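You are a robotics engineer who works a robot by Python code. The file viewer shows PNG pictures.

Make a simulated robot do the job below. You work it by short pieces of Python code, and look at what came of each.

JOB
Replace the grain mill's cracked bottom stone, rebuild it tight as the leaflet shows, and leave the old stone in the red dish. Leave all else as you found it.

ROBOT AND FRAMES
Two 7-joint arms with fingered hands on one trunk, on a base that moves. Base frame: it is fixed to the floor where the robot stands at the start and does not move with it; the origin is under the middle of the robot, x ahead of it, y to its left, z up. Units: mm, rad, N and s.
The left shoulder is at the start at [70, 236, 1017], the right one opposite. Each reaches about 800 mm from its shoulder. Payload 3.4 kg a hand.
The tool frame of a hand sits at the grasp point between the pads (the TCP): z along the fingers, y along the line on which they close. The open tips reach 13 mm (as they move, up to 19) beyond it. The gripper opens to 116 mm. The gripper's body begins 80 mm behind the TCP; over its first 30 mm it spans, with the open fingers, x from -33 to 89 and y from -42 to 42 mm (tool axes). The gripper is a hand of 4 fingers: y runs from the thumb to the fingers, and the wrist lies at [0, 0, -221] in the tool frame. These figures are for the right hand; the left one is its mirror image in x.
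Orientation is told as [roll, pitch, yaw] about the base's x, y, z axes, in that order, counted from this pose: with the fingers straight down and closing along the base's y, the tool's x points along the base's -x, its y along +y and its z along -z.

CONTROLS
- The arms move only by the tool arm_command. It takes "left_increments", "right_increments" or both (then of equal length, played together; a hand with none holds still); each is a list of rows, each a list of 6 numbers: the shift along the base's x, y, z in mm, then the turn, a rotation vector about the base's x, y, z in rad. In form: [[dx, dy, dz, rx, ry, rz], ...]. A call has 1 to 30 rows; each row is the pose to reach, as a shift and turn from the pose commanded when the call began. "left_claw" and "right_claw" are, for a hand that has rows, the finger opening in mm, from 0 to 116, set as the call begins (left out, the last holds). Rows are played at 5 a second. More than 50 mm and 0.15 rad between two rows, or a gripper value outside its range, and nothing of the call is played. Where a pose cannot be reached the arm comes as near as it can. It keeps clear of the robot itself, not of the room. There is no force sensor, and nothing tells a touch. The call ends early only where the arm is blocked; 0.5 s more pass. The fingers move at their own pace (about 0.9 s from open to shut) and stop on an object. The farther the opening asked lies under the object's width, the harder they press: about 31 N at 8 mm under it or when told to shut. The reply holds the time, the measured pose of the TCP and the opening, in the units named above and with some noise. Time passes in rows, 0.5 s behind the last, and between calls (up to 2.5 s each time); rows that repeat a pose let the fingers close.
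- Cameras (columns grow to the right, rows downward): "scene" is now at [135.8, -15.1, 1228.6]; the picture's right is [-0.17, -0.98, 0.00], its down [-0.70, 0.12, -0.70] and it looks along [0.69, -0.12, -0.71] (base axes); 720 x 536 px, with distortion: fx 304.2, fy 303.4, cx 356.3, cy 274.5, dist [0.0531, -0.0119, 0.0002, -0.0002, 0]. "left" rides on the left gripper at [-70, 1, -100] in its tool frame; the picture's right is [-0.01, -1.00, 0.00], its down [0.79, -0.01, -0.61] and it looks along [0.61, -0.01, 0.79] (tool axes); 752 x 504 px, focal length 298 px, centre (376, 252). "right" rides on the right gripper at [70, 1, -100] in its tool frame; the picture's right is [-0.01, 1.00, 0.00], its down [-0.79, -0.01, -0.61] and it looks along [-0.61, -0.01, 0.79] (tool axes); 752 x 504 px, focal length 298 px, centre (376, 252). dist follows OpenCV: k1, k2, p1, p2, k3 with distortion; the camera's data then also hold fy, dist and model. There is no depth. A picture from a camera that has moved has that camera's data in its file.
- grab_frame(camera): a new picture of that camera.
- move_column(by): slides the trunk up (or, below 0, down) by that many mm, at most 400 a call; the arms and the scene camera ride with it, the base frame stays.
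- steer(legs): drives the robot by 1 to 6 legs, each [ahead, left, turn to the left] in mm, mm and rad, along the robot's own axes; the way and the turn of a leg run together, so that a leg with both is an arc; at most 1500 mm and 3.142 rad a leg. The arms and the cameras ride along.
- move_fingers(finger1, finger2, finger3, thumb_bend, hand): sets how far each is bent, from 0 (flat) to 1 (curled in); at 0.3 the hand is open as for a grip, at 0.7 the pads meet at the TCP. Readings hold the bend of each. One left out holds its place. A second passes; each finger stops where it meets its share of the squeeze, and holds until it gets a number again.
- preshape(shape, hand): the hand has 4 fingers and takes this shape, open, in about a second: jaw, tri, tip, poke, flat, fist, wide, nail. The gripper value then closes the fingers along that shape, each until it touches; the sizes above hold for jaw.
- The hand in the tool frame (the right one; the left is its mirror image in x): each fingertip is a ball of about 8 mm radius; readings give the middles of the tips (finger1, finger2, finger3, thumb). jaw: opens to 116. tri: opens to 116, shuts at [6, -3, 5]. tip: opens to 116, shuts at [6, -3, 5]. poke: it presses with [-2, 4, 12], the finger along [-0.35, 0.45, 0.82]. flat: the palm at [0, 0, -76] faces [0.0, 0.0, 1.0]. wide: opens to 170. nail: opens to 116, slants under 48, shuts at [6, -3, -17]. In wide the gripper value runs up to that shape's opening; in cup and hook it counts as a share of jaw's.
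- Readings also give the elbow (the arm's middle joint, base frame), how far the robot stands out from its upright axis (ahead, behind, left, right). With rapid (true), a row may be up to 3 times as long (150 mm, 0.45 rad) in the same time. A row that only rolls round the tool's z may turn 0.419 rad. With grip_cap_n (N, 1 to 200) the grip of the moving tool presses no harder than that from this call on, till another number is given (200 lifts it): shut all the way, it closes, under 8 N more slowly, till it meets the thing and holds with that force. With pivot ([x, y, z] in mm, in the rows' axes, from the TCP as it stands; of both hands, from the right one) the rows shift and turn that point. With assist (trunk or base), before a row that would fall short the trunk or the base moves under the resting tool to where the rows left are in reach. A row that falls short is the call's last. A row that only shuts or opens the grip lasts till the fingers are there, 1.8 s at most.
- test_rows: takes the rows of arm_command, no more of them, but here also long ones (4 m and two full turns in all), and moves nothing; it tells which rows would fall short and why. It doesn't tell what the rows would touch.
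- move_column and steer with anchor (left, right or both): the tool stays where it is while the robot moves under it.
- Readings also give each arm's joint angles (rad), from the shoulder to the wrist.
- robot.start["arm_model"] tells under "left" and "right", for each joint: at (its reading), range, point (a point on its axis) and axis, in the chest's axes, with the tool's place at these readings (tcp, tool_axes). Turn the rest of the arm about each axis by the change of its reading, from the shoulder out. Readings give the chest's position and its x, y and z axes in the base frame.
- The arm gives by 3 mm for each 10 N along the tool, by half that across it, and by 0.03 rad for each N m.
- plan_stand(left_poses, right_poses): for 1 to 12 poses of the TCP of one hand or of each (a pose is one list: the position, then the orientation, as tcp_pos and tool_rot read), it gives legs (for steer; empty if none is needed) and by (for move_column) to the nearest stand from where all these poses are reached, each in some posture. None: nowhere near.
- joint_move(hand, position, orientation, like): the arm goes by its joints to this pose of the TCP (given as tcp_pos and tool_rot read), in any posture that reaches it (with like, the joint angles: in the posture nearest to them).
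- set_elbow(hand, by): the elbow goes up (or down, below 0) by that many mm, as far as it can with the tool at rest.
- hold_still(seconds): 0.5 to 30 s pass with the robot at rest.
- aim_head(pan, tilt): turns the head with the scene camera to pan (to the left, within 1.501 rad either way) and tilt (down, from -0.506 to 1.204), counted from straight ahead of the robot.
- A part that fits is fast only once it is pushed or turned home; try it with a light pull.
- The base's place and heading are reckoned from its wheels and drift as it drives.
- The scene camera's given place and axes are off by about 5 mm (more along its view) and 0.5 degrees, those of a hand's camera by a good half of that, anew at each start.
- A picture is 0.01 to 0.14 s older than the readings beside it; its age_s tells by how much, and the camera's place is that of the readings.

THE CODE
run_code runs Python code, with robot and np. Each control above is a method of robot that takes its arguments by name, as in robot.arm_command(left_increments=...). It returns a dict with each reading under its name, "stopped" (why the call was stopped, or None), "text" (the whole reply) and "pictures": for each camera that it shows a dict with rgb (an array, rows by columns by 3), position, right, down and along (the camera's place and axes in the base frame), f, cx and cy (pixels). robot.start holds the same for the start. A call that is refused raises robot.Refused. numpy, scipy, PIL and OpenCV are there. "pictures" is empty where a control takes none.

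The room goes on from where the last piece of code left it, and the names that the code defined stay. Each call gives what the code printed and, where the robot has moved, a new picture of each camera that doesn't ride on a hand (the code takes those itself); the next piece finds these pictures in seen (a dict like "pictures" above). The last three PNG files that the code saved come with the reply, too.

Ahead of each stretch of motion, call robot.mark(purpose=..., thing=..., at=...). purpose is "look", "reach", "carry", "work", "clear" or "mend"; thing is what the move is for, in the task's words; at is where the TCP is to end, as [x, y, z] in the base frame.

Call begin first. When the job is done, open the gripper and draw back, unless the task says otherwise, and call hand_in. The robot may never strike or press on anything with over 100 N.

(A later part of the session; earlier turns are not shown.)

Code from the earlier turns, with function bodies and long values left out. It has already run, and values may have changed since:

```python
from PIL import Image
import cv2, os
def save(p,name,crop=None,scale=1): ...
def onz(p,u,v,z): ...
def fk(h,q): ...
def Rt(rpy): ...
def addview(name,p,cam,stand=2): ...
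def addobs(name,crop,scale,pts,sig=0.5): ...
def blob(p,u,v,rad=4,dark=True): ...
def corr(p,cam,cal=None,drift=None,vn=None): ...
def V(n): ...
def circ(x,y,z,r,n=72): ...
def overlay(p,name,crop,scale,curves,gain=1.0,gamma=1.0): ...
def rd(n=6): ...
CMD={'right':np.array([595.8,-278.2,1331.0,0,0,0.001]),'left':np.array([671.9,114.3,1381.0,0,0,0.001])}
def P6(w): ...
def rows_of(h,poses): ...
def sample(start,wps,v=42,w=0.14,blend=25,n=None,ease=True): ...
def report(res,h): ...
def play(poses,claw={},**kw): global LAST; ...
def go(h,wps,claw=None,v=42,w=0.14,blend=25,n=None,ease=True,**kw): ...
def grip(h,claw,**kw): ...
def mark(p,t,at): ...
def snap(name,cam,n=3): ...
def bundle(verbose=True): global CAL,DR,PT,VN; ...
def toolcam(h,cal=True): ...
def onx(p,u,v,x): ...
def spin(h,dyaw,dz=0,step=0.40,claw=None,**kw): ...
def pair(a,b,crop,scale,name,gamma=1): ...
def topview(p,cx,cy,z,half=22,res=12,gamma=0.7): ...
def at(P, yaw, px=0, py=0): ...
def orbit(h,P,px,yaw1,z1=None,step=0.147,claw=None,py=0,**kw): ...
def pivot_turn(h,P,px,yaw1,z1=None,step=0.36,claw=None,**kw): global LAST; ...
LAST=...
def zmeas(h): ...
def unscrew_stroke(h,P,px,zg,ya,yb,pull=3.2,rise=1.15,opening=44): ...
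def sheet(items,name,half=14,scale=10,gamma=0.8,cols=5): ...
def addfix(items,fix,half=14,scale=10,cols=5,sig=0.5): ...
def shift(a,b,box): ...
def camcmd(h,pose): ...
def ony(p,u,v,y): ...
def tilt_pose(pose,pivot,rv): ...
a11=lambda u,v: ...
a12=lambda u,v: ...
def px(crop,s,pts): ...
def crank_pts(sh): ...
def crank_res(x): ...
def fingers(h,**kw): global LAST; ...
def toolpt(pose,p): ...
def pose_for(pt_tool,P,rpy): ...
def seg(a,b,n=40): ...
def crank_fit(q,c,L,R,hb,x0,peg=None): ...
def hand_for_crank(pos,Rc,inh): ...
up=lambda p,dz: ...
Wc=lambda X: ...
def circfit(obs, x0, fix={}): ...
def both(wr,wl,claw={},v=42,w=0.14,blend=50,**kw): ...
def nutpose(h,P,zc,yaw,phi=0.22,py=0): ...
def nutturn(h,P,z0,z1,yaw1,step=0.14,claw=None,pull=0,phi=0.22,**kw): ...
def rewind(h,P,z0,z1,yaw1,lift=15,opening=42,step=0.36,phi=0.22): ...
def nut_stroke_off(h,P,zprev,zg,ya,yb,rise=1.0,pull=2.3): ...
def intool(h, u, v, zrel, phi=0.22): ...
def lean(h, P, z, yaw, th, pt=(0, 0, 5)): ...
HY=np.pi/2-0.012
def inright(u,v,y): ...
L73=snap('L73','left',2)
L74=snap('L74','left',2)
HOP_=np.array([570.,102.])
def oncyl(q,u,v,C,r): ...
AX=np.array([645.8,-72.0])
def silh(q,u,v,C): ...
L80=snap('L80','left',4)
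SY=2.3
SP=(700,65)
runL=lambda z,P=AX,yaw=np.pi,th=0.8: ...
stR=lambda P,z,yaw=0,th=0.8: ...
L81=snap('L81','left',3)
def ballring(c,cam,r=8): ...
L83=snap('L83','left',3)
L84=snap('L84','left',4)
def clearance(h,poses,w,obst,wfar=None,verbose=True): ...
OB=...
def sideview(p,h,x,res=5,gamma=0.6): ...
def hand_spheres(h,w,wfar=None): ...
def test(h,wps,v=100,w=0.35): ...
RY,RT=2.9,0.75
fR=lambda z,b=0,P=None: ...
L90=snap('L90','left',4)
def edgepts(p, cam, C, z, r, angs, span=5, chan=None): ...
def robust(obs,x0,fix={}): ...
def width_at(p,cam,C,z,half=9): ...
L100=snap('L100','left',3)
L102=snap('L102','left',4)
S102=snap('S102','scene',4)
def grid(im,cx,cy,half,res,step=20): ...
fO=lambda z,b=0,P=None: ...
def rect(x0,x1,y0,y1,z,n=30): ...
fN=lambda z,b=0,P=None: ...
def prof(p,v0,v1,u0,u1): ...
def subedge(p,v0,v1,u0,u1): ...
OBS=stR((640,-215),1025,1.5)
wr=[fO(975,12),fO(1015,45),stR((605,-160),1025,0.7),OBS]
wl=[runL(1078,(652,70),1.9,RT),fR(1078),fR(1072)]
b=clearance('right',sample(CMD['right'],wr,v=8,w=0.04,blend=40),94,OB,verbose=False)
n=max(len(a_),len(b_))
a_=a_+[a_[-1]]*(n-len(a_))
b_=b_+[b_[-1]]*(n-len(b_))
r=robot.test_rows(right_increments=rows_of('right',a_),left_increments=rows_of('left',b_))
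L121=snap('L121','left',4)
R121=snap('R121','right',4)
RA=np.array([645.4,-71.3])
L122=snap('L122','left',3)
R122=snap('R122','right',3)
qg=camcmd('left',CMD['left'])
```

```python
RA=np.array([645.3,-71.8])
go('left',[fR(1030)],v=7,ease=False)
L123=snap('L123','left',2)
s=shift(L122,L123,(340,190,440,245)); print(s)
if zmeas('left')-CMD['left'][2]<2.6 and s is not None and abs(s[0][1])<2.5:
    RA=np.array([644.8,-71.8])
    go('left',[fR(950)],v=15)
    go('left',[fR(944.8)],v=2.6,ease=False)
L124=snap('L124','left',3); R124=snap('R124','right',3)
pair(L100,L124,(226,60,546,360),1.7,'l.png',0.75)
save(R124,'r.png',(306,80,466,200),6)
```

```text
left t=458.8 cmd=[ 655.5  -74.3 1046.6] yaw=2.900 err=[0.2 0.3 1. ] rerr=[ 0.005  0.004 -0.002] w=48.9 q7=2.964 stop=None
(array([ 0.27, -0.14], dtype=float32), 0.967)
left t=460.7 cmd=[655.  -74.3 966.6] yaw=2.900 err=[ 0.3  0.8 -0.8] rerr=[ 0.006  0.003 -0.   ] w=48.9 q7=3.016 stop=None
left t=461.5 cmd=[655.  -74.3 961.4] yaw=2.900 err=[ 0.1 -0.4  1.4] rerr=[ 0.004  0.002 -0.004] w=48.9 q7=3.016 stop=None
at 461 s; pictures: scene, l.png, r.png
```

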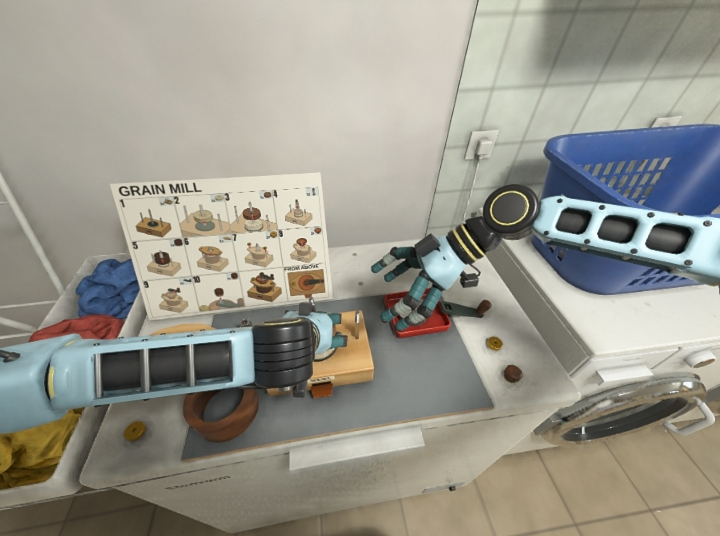

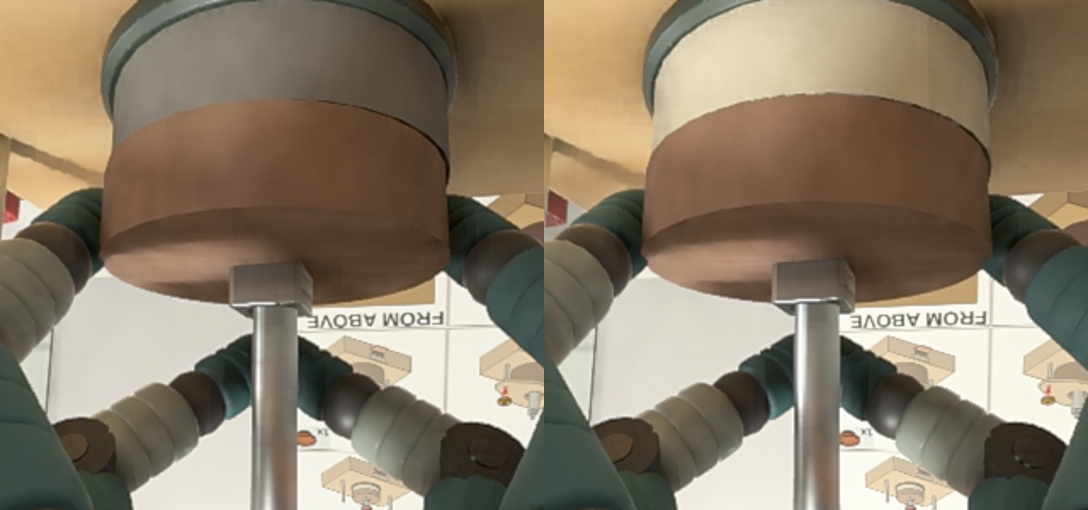

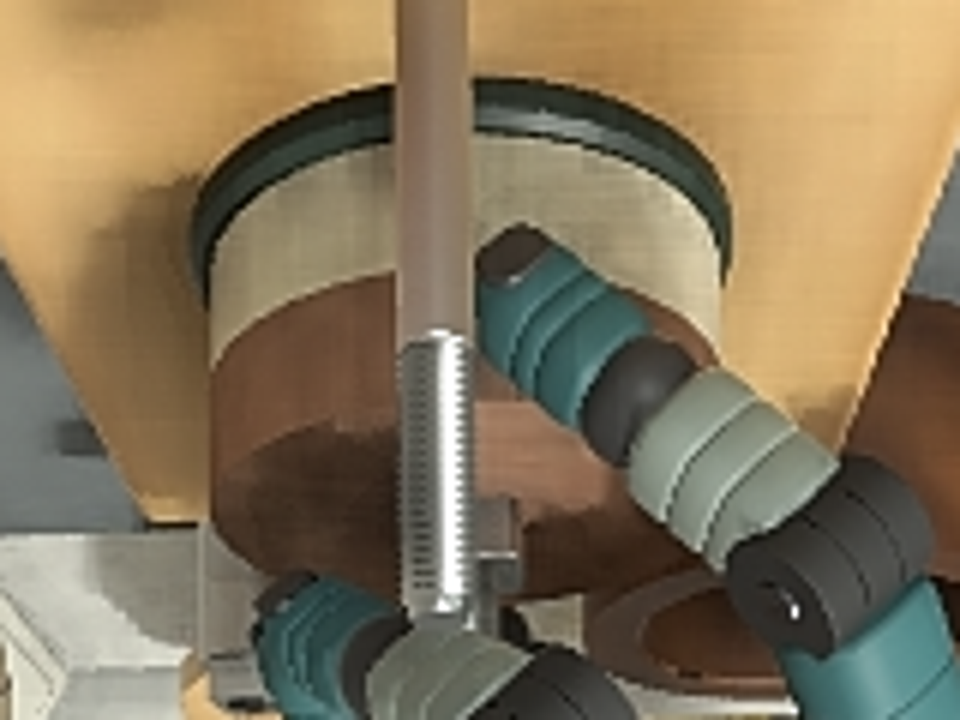

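```python
mark('clear','runner stone',fR(1000,20))
play({'left':[CMD['left'].copy()]*3},{'left':94})
print(LAST['left_fingertips'])
L125=snap('L125','left',3)
ok=min(abs(t[1]) for t in LAST['left_fingertips'])>49
if ok:
    go('left',[fR(985,12)],v=20,ease=False)
    L126=snap('L126','left',4)
    wps=[fR(1010,25),lean('left',(603,-35),1050,RY-0.15,0.5,(-19,0,5)),nutpose('left',SP,1045,SY,0),nutpose('left',SP,955,SY,0)]
    b=clearance('left',sample(CMD['left'],wps,v=8,w=0.04,blend=45),44,OB,verbose=False); print({k:v for k,v in b.items() if v[0]<25})
    mark('reach','sleeve',nutpose('left',SP,923,SY,0))
    go('left',wps,claw=44,blend=45)
    L127=snap('L127','left',4)
    overlay(V('L127'),'l.png',(286,100,486,330),4,[circ(*SP,858.3,15),circ(*SP,932,11.3),circ(*SP,941,6.1)],gamma=0.7)
    pair(L90,L126,(326,120,446,240),4.5,'l2.png',0.7)
```

```text
left t=463.1 cmd=[655.  -74.3 961.4] yaw=2.900 err=[-0.7 -0.5  0.1] rerr=[ 0.004  0.004 -0.003] w=93.0 q7=3.016 stop=None
[[-19.0, 54.8, 3.9], [19.6, 54.0, 5.1], [18.8, -53.7, 3.9], [-17.6, -55.0, 4.5]]
left t=464.2 cmd=[ 643.3  -71.4 1001.6] yaw=2.900 err=[ 0.5 -1.   0.7] rerr=[ 0.003  0.004 -0.005] w=93.0 q7=2.997 stop=None
{'spindle': (9.1, 8, [19.0, 30.0, 5.0]), 'studL': (18.9, 39, [19.0, 48.0, -42.0]), 'sleeve': (13.9, 39, [19.0, 30.0, 5.0])}
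left t=466.8 cmd=[687.3  79.2 959.5] yaw=2.300 err=[ 0.8 -0.6 -0.7] rerr=[-0.001  0.001 -0.   ] w=43.5 q7=1.623 stop=None
at 467 s; pictures: scene, l.png, l2.png
```

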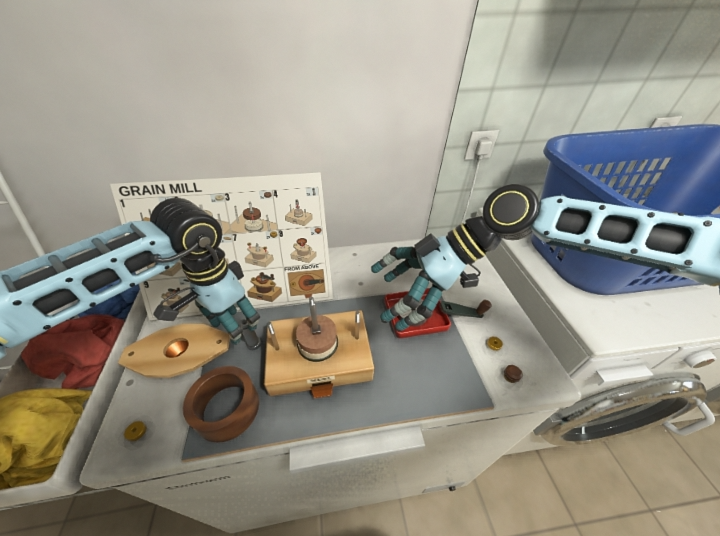

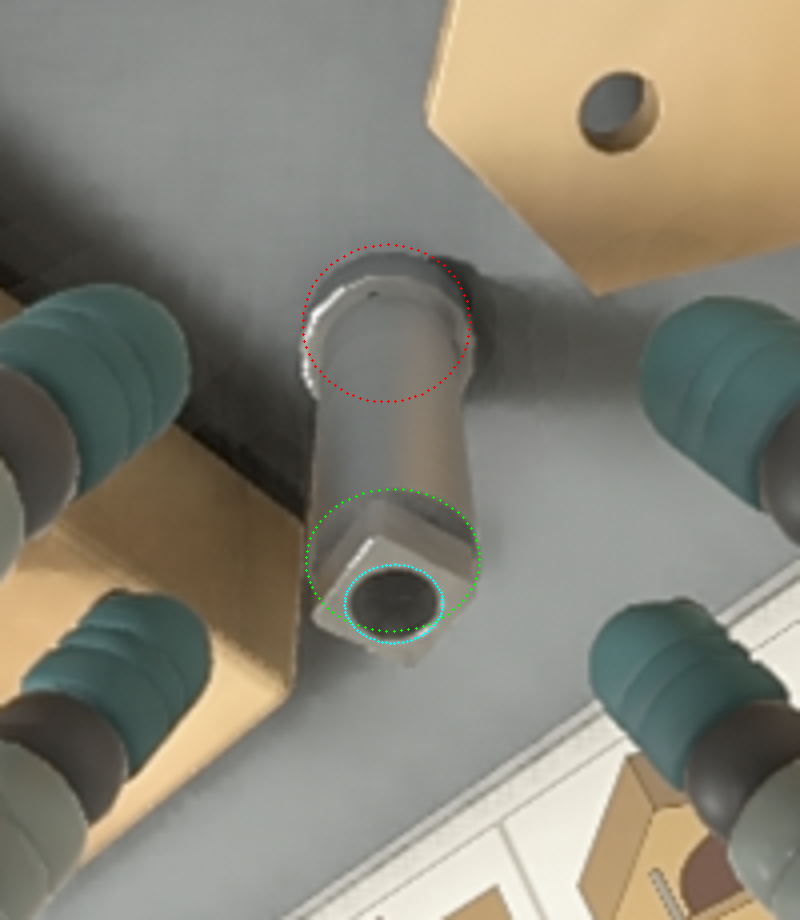

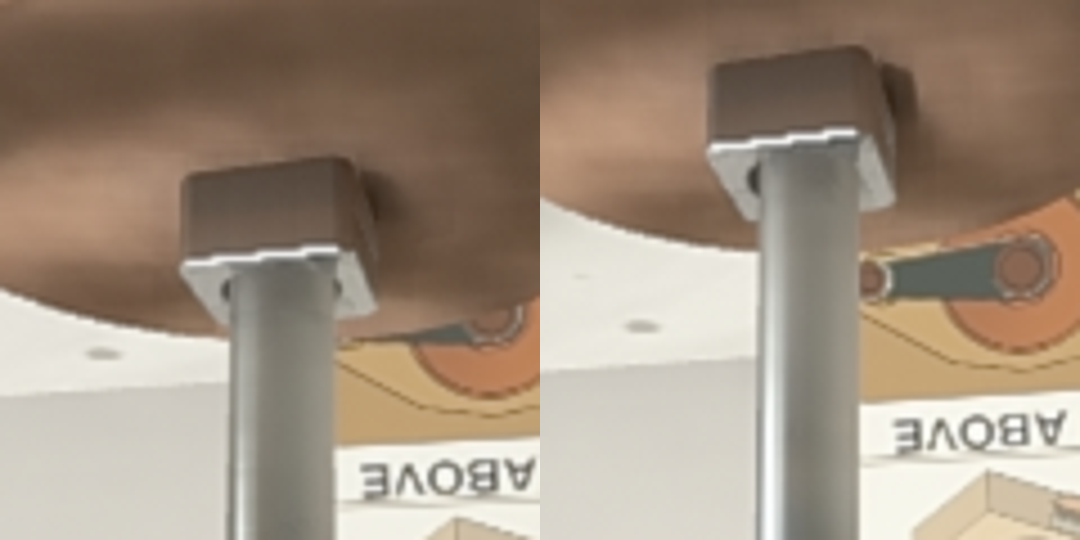

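```python
c=(326,120,446,240)
def sq(q,pts,z):
    X=np.array([onz(q,u,v,z)[:2] for u,v in pts]); C=X.mean(0); a=np.arctan2(*(X-C).T[::-1])
    yaw=np.angle(np.exp(4j*(a-np.pi/4)).mean())/4
    return C.round(2),round(float(yaw),3),np.linalg.norm(X-np.roll(X,1,0),axis=1).round(1)
print('boss before',sq(V('L90'),px(c,4.5,[(183,264),(337,248),(379,312),(222,324)]),964.7))
print('boss now',sq(V('L126'),px(c,4.5,[(168,148),(318,131),(357,203),(208,219)]),964.7))
qc_=camcmd('left',CMD['left']); c=(286,100,486,330)
print('sleeve top',sq(qc_,px(c,4,[(374,537),(476,589),(411,667),(313,614)]),941.5),onz(qc_,*px(c,4,[(395,604)])[0],941.5),onz(qc_,*px(c,4,[(387,355)])[0],869.5))
print('sleeve at mill before',sq(V('L82'),px((266,150,506,310),4,[(456,280),(541,322),(474,396),(387,350)]),1039))
```

```text
boss before (array([643.58, -71.6 ]), 0.029, array([14.6, 13.6, 15.2, 15.4]))
boss now (array([643.85, -72.38]), 0.025, array([15.1, 14.1, 15. , 15.6]))
sleeve top (array([699.5 ,  63.95]), 0.173, array([14. , 14.9, 14.9, 15.3])) [699.7  64.  941.5] [700.   63.8 869.5]
sleeve at mill before (array([643.72, -70.38]), 0.131, array([13.8, 12.6, 14.4, 13.6]))
at 467 s; pictures: none, as the robot has not moved
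```

```python
def sqdraw(im,yaw,side,half,res,dx=0,dy=0):
    for k in range(4):
        a=yaw+np.pi/4+k*np.pi/2; b=a+np.pi/2
        for t in np.linspace(0,1,12):
            P=side/np.sqrt(2)*((1-t)*np.array([np.cos(a),np.sin(a)])+t*np.array([np.cos(b),np.sin(b)]))+[dx,dy]
            cv2.circle(im,(int((half-P[1])*res),int((half-P[0])*res)),1,(255,0,0),-1)
    return im
ims=[]
for n,C,z in (('L82',(644.7,-71.7),1039),('L83',(645,-71.7),1039),('L89',(700,64),941.5),('L127',(700.2,64.6),941.5),('L85',(645,-71.7),964.7),('L126',(644.3,-72.2),964.7)):
    ims.append(topview(V(n),*C,z,14,13,0.7))
Image.fromarray(np.vstack([np.hstack(ims[:3]),np.hstack(ims[3:])])).save('l.png')
```

```text
at 467 s; pictures: l.png
```

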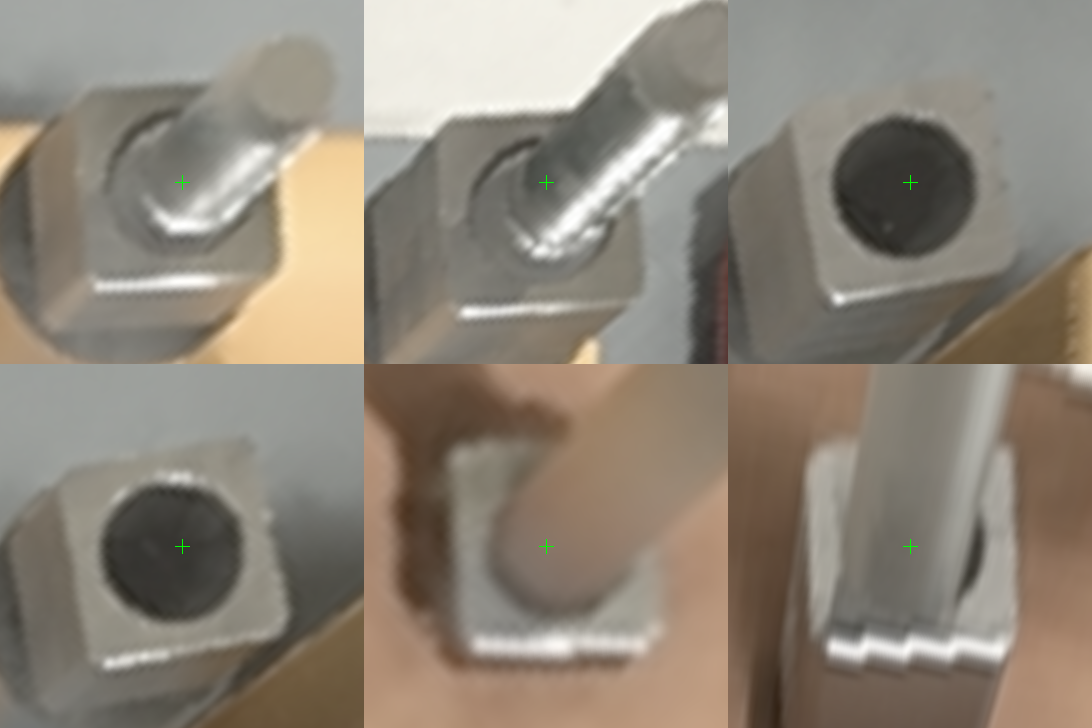

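```python
SP2=np.array([699.8,64.0]); g=nutpose('left',SP2,923,SY,0)
mark('reach','sleeve',g)
go('left',[g],v=16)
L128=snap('L128','left',3)
play({'left':[g]*8},{'left':10})
print(LAST['left_fingertips'],LAST['left_bend'])
L129=snap('L129','left',4)
qg=camcmd('left',g)
ims=[topview(dict(qg,rgb=P['rgb']),*SP2,941.5,14,13,0.7) for P in (L128,L129)]
Image.fromarray(np.hstack(ims)).save('l2.png')
pair(L128,L129,(286,130,486,370),2.5,'l.png',0.75)
```

```text
left t=468.3 cmd=[687.1  78.2 927.5] yaw=2.300 err=[-0.3  0.8  0.8] rerr=[-0.001  0.001  0.002] w=43.5 q7=1.62 stop=None
left t=470.7 cmd=[687.1  78.2 927.5] yaw=2.300 err=[-0.3  0.7  0.6] rerr=[-0.001  0.001  0.002] w=13.8 q7=1.62 stop=None
[[-19.5, 5.5, 0.0], [19.0, 14.4, 4.1], [18.7, -15.7, 3.4], [-18.9, -6.6, 0.8]] [0.73, 0.65, 0.64, 0.67]
at 471 s; pictures: scene, l2.png, l.png
```

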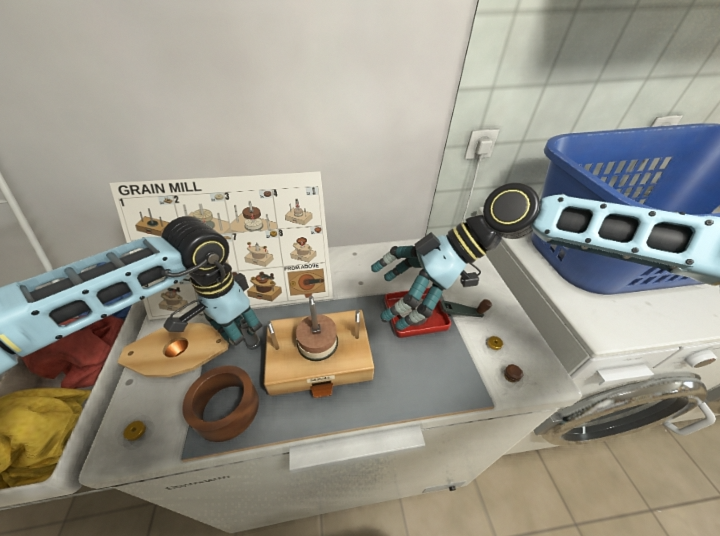

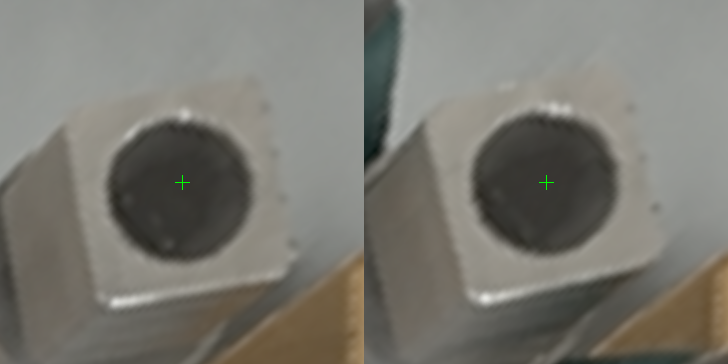

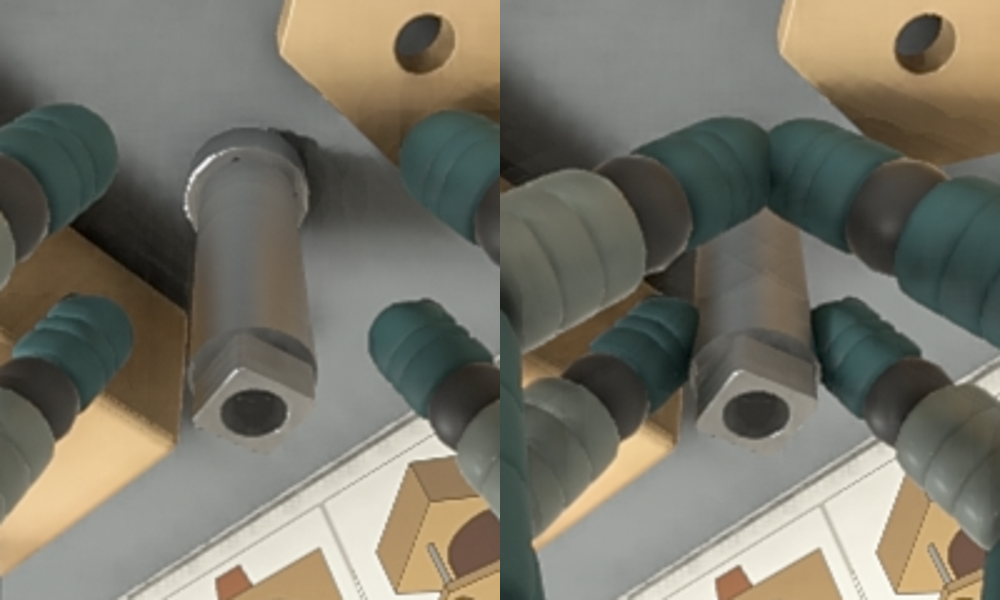

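```python
SY2=2.115; SA=np.array([644.2,-72.3])
mark('carry','sleeve',nutpose('left',SA,1021,SY2,0))
go('left',[nutpose('left',SP2,1135,2.25,0),nutpose('left',SA,1135,SY2,0),nutpose('left',SA,1123,SY2,0)],blend=55,v=38)
L130=snap('L130','left',4); R130=snap('R130','right',4); S130=snap('S130','scene',4)
print(shift(L129,L130,(360,262,412,315)),LAST['left_fingertips'])
save(R130,'r.png',(326,230,446,400),6)
save(S130,'s.png',(285,255,345,345),10)
qg=camcmd('left',CMD['left'])
Image.fromarray(np.hstack([topview(dict(qg,rgb=L130['rgb']),*SA,1141.5,14,16,0.7),topview(dict(qg,rgb=L130['rgb']),*SA,965.5,14,16,0.7)])).save('l2.png')
```

```text
left t=473.6 cmd=[ 634.4  -56.  1127.5] yaw=2.115 err=[-0.1 -1.  -1.1] rerr=[0.005 0.001 0.003] w=13.8 q7=1.775 stop=None
(array([0.52, 0.22], dtype=float32), 0.933) [[-19.5, 5.5, 0.0], [19.0, 14.4, 4.1], [18.7, -15.7, 3.4], [-18.9, -6.6, 0.8]]
at 474 s; pictures: scene, r.png, s.png, l2.png
```

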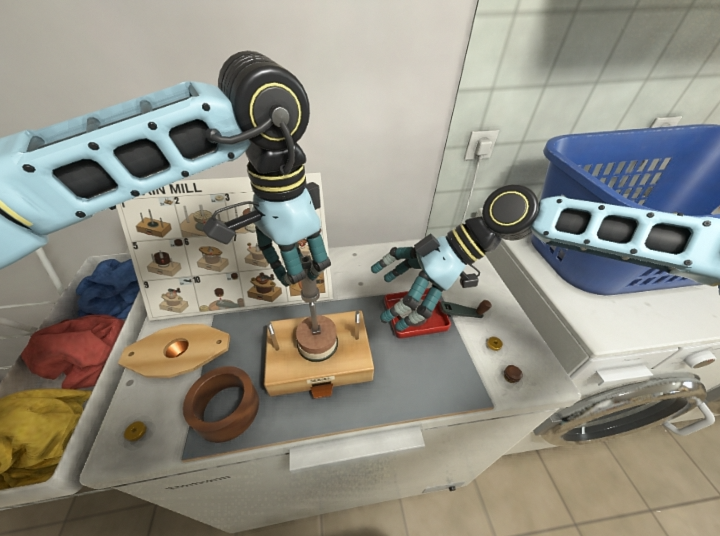

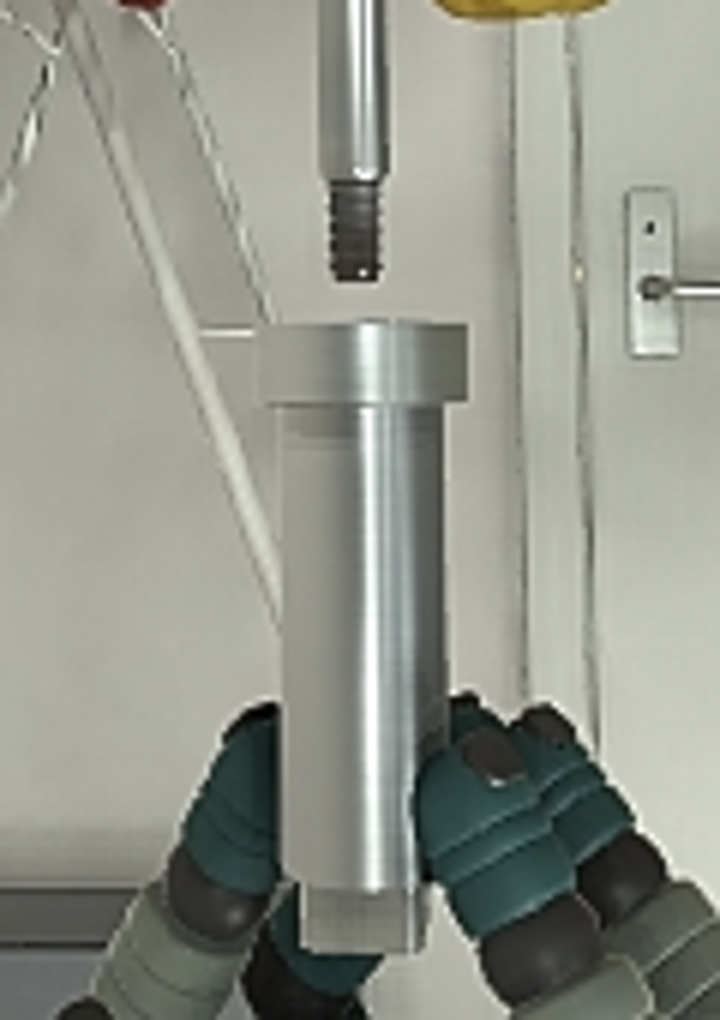

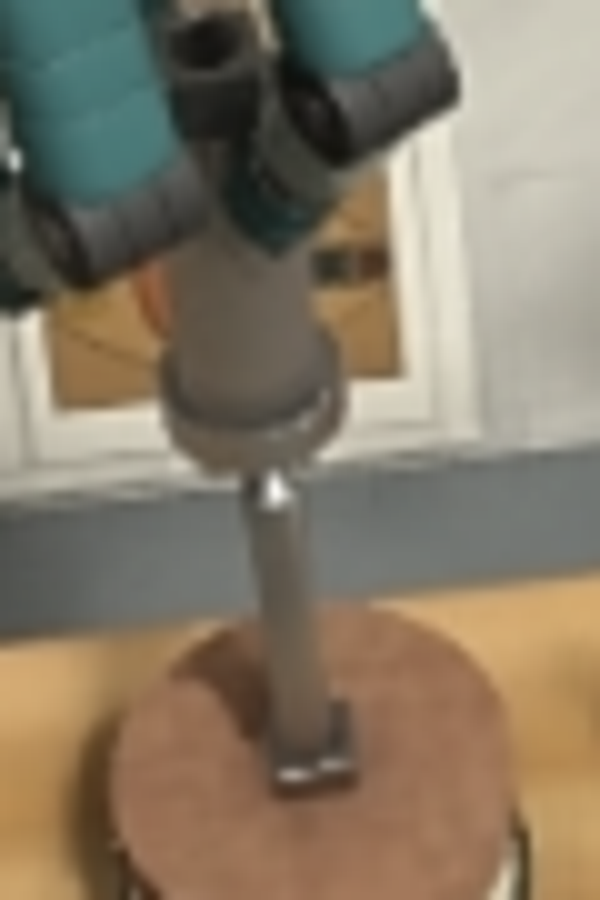

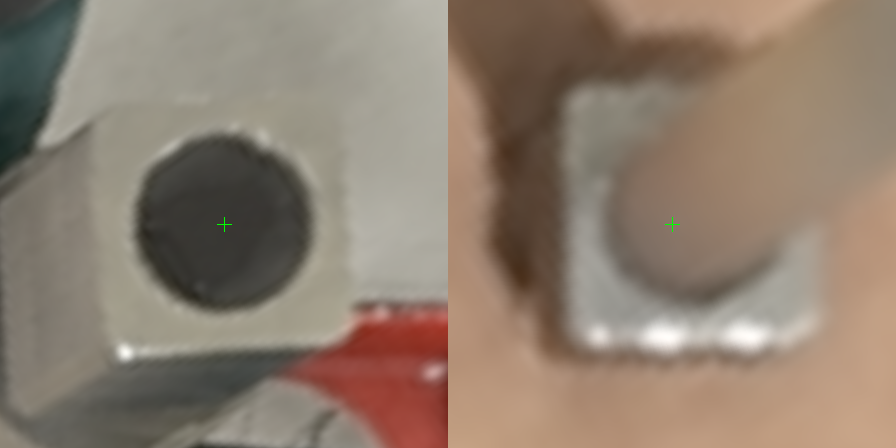

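```python
SY2=2.095; SA=np.array([644.9,-73.3])
f=lambda z:nutpose('left',SA,z,SY2,0)
go('left',[f(1118),f(1078)],v=9,blend=0,ease=False)
L131=snap('L131','left',2)
s=shift(L130,L131,(360,262,412,315)); print(s)
if zmeas('left')-CMD['left'][2]<2.6 and s is not None and abs(s[0][1])<2.5:
    go('left',[f(1033)],v=14)
L132=snap('L132','left',3); R132=snap('R132','right',4); S132=snap('S132','scene',4)
save(R132,'r.png',(346,130,426,280),7)
save(S132,'s.png',(290,295,345,365),12)
pair(L130,L132,(286,130,486,370),2.5,'l.png',0.75)
```

```text
left t=475.2 cmd=[ 635.4  -56.9 1082.5] yaw=2.095 err=[0.4 0.7 0.4] rerr=[0.006 0.004 0.004] w=13.8 q7=1.763 stop=None
(array([ 0.17, -0.32], dtype=float32), 0.795)
left t=476.7 cmd=[ 635.4  -56.9 1037.5] yaw=2.095 err=[ 0.8 -0.3 -0.8] rerr=[0.005 0.007 0.   ] w=13.8 q7=1.766 stop=None
at 477 s; pictures: scene, r.png, s.png, l.png
```

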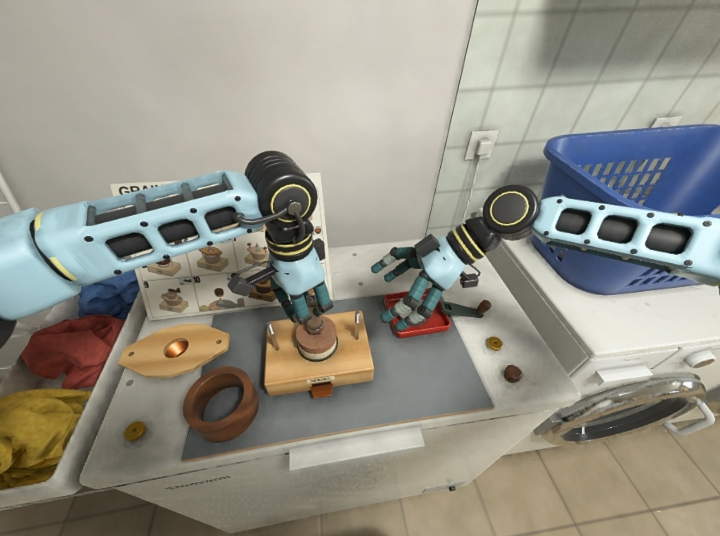

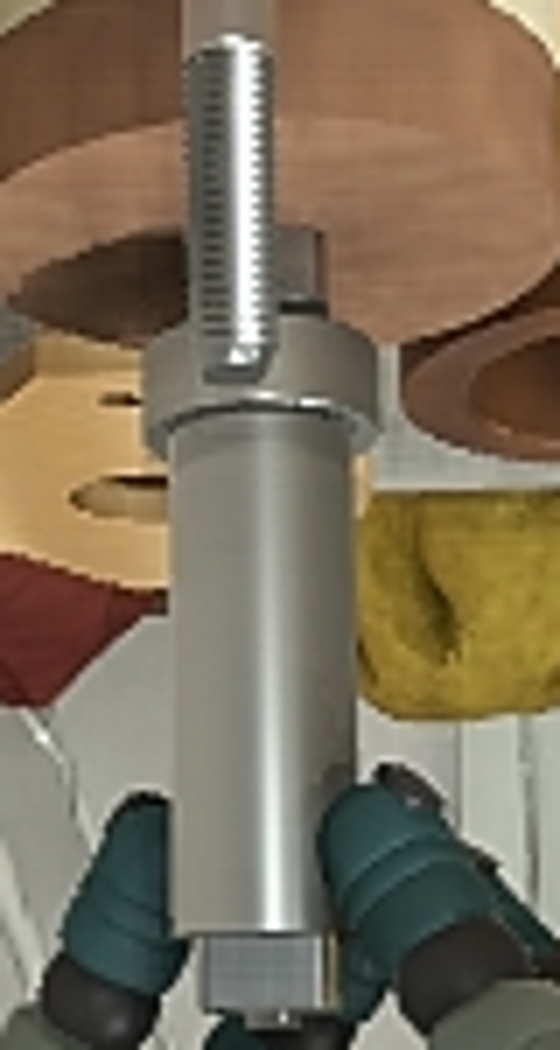

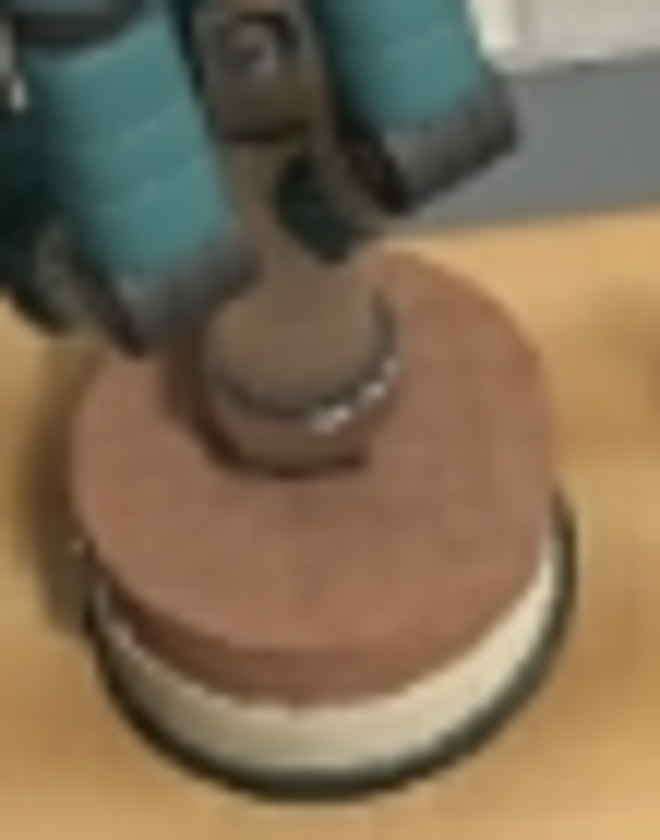

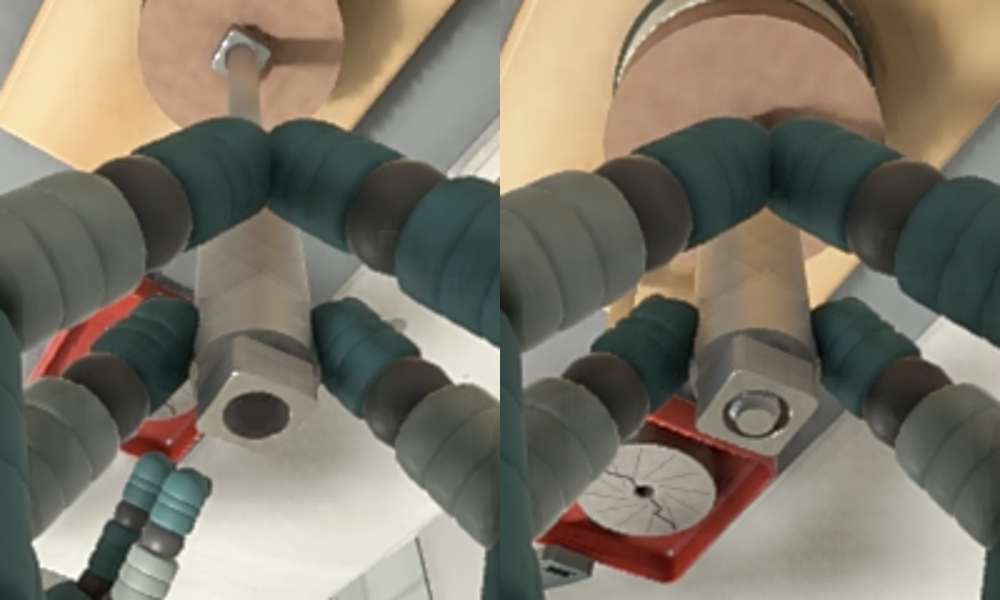

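```python
SA=np.array([644.4,-73.3])
go('left',[f(1026)],v=2.5,ease=False)
L133=snap('L133','left',2)
s=shift(L132,L133,(366,280,408,312)); print(s)
if zmeas('left')-CMD['left'][2]<1.8:
    go('left',[f(1020)],v=2.5,ease=False)
L134=snap('L134','left',3); R134=snap('R134','right',4)
pair(R132,R134,(346,130,426,280),6,'r.png')
pair(L84,L134,(286,130,486,370),2.5,'l.png',0.75)
print(LAST['left_fingertips'])
```

```text
left t=477.7 cmd=[ 634.9  -56.9 1030.5] yaw=2.095 err=[ 0.4 -0.6  1.2] rerr=[0.006 0.004 0.002] w=13.8 q7=1.766 stop=None
(array([-0.49,  0.48], dtype=float32), 0.552)
left t=478.9 cmd=[ 634.9  -56.9 1024.5] yaw=2.095 err=[0.6 0.1 0.1] rerr=[0.005 0.004 0.002] w=13.8 q7=1.768 stop=None
[[-19.5, 5.5, 0.0], [19.0, 14.4, 4.1], [18.7, -15.7, 3.4], [-18.9, -6.6, 0.8]]
at 479 s; pictures: scene, r.png, l.png
```

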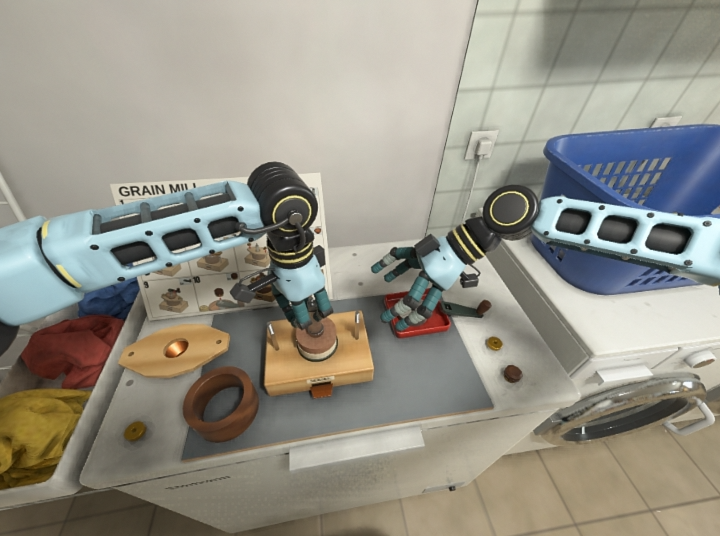

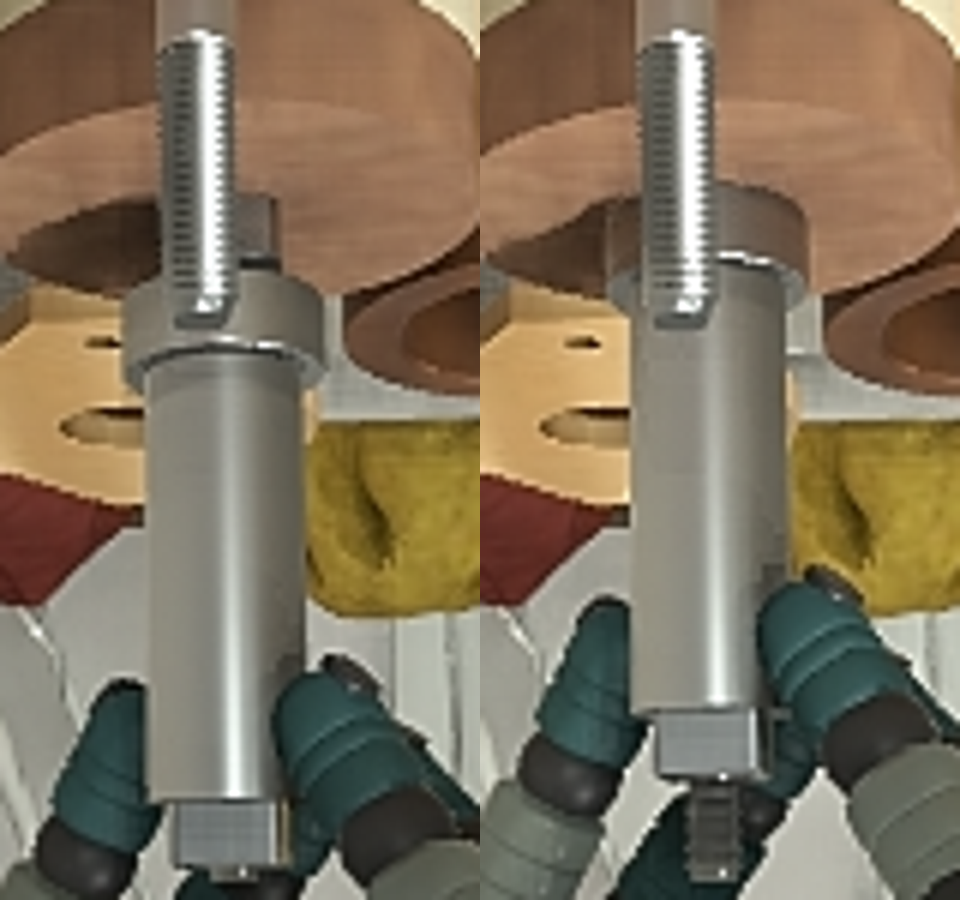

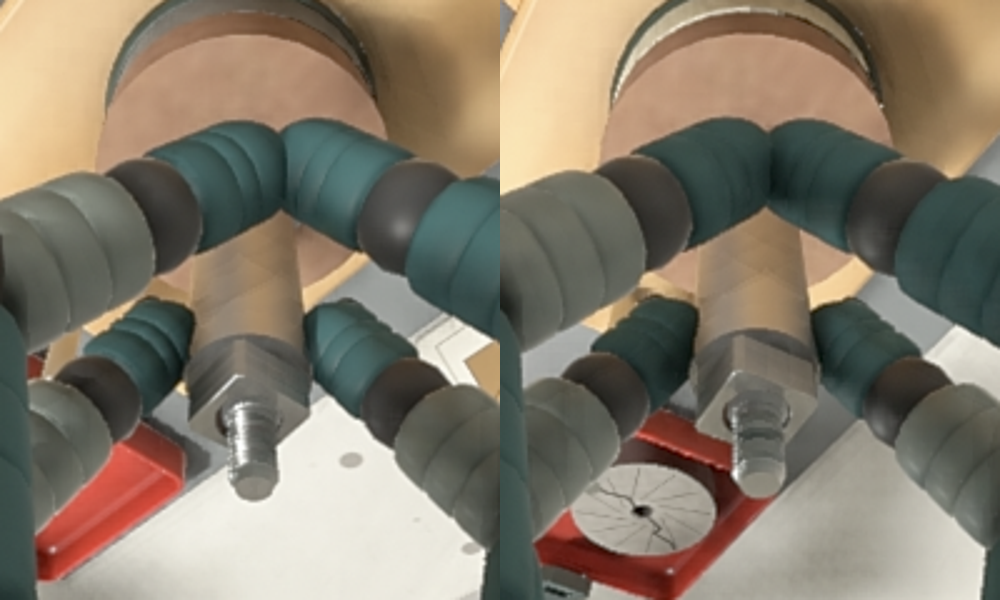

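```python
mark('clear','sleeve',f(1060))
play({'left':[f(1020.3)]*2},{'left':44})
print(LAST['left_fingertips'])
L135=snap('L135','left',3); R135=snap('R135','right',3)
hp=lambda z,P=HOP_: lean('left',P,z,HY,0.55)
wps=[f(1062),P6(lean('left',(590,60),1040,1.75,0.4)),hp(960),hp(935)]
b=clearance('left',sample(f(1045),wps,v=8,w=0.04,blend=45),116,dict(OB,sleeve=(*AX,12,1040)),verbose=False); print({k:v for k,v in b.items() if v[0]<25})
mark('reach','housing',hp(901))
go('left',wps,claw=116,blend=45)
L136=snap('L136','left',4)
overlay(V('L136'),'l.png',(176,0,576,300),2.5,[circ(*HOP_,918.5,54),circ(*HOP_,918.5,40.7),circ(*HOP_,858.5,54)],gamma=0.7)
pair(L83,L135,(286,130,486,370),2.5,'l2.png',0.75)
```

```text
left t=480.1 cmd=[ 634.9  -56.9 1024.8] yaw=2.095 err=[0.5 0.2 0. ] rerr=[0.004 0.005 0.002] w=44.4 q7=1.768 stop=None
[[-19.2, 29.3, 4.6], [19.0, 30.4, 4.3], [19.2, -30.4, 4.2], [-18.0, -30.8, 4.5]]
{'housing': (7.6, 33, [-19.0, -66.0, 5.0]), 'cover': (9.5, 33, [-19.0, -66.0, 5.0])}
left t=483.2 cmd=[570.  104.6 939.3] yaw=1.559 err=[0.5 0.2 1.6] rerr=[ 0.     0.001 -0.002] w=114.4 q7=0.611 stop=None
at 483 s; pictures: scene, l.png, l2.png
```

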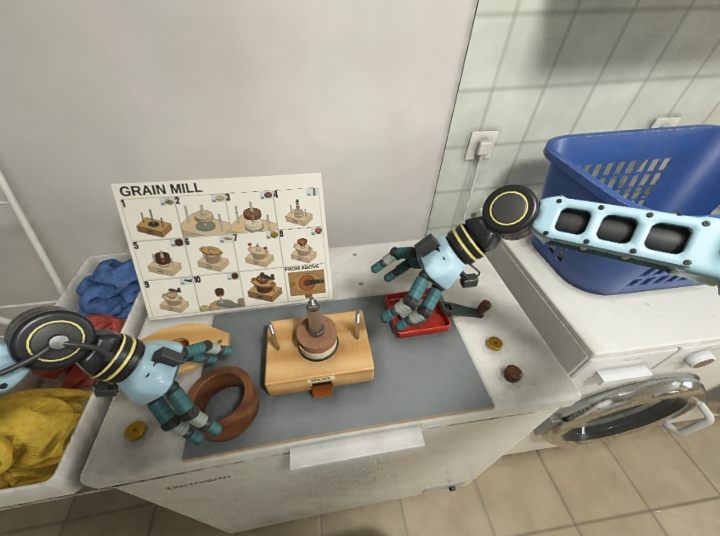

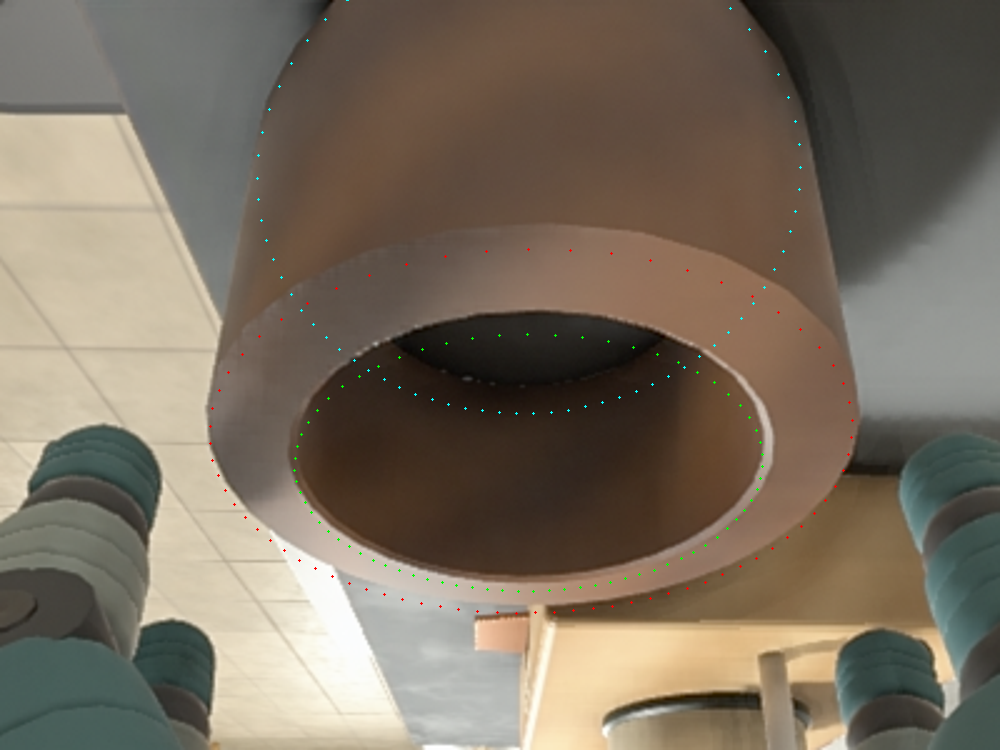

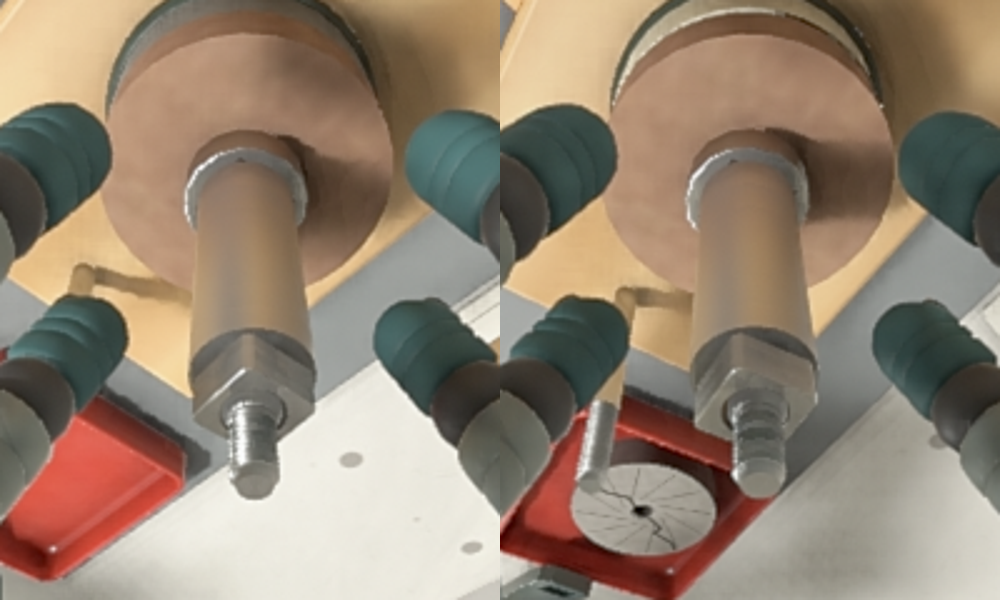

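```python
def fit_housing(P,q,C,z):
    eo=edgepts(P,q,C,z,54,np.linspace(0,2*np.pi,80,endpoint=False),7)
    return robust([(q,eo)],[C[0],C[1],z,54],{'r':54})
qc_=camcmd('left',CMD['left']); c=(176,0,576,300)
pts=px(c,2.5,[(535,223),(206,408),(860,420),(530,606),(330,266),(740,270),(300,554),(760,560)])
f0=circfit([(qc_,pts)],[570,102,917,54],{'r':54})[0]; print(f0)
print('now cmd',fit_housing(L136,qc_,f0[:2],f0[2]),'meas',fit_housing(L136,V('L136'),f0[:2],f0[2]))
print('L81 cmd',fit_housing(L81,camcmd('left',hp(901.2)),f0[:2],f0[2]))
print('L80 cmd',fit_housing(L80,camcmd('left',hp(899.7)),f0[:2],f0[2]))
gm=lean('left',(645.4,-71.8),954.5,HY,0.55)
print('L73',fit_housing(L73,camcmd('left',gm),(645.4,-71.8),971),'L74',V('L74')['position'],V('L73')['position'])
e1=edgepts(L136,V('L136'),f0[:2],f0[2],54,np.linspace(0,2*np.pi,80,endpoint=False),5)
S136=snap('S136','scene',3)
e2=edgepts(S102,V('S102'),f0[:2],f0[2],54,np.linspace(0,2*np.pi,40,endpoint=False),3)
print(robust([(V('L136'),e1),(V('S102'),e2)],f0))
pair(L73,L74,(176,0,576,340),1.35,'l.png',0.7)
```

```text
[569.68 103.52 917.73  54.  ]
now cmd (array([569.45, 102.8 , 916.73,  54.  ]), np.float64(0.65), [49]) meas (array([570.27, 104.35, 917.42,  54.  ]), np.float64(0.6), [57])
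L81 cmd (array([569.03, 103.29, 916.39,  54.  ]), np.float64(1.24), [37])
L80 cmd (array([568.95, 103.39, 916.65,  54.  ]), np.float64(1.4), [34])
L73 (array([644.25, -70.74, 971.57,  54.  ]), np.float64(1.04), [39]) L74 [ 642.3462   43.7769 1033.759 ] [ 641.245    43.8808 1009.045 ]
(array([570.39, 101.4 , 915.56,  55.38]), np.float64(0.64), [59, 13])
at 483 s; pictures: l.png
```

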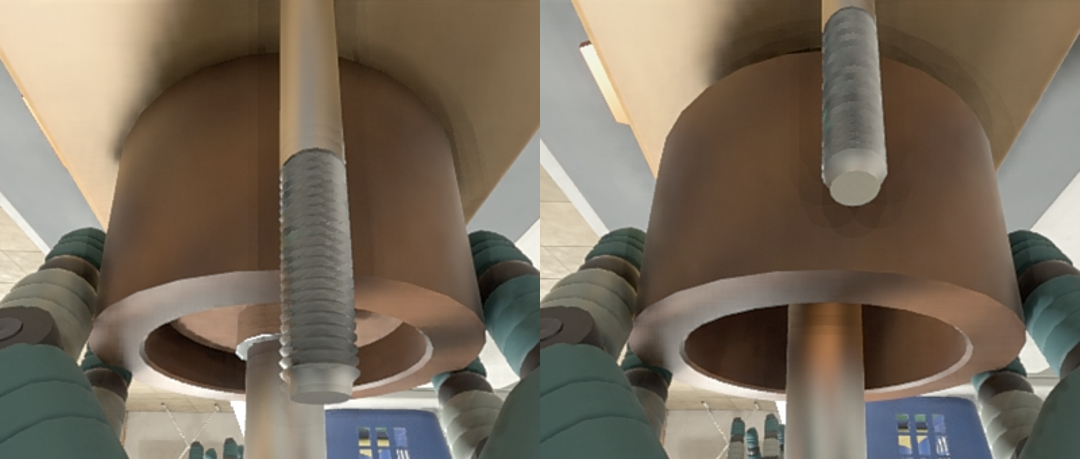

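```python
HP2=np.array([570.2,102.0]); g=hp(899.7,HP2)
go('left',[g],v=14)
play({'left':[g]*5},{'left':93})
print(LAST['left_fingertips'],LAST['left_bend'])
L137=snap('L137','left',4)
print(fit_housing(L137,camcmd('left',g),(569.4,103),916.7))
pair(L73,L137,(176,0,576,340),1.35,'l.png',0.7)
```

```text
left t=484.6 cmd=[570.2 104.6 904. ] yaw=1.559 err=[ 0.1 -0.9  0.2] rerr=[-0.001  0.003 -0.002] w=114.4 q7=0.567 stop=None
left t=486.3 cmd=[570.2 104.6 904. ] yaw=1.559 err=[ 0.2 -0.8  0.6] rerr=[-0.001  0.001 -0.003] w=102.5 q7=0.569 stop=None
[[-19.0, 56.6, 6.3], [18.8, 59.3, 5.6], [19.6, -56.7, 5.3], [-18.6, -56.1, 4.9]] [0.36, 0.35, 0.36, 0.36]
(array([569.06, 103.92, 916.33,  54.  ]), np.float64(0.88), [35])
at 486 s; pictures: scene, l.png
```

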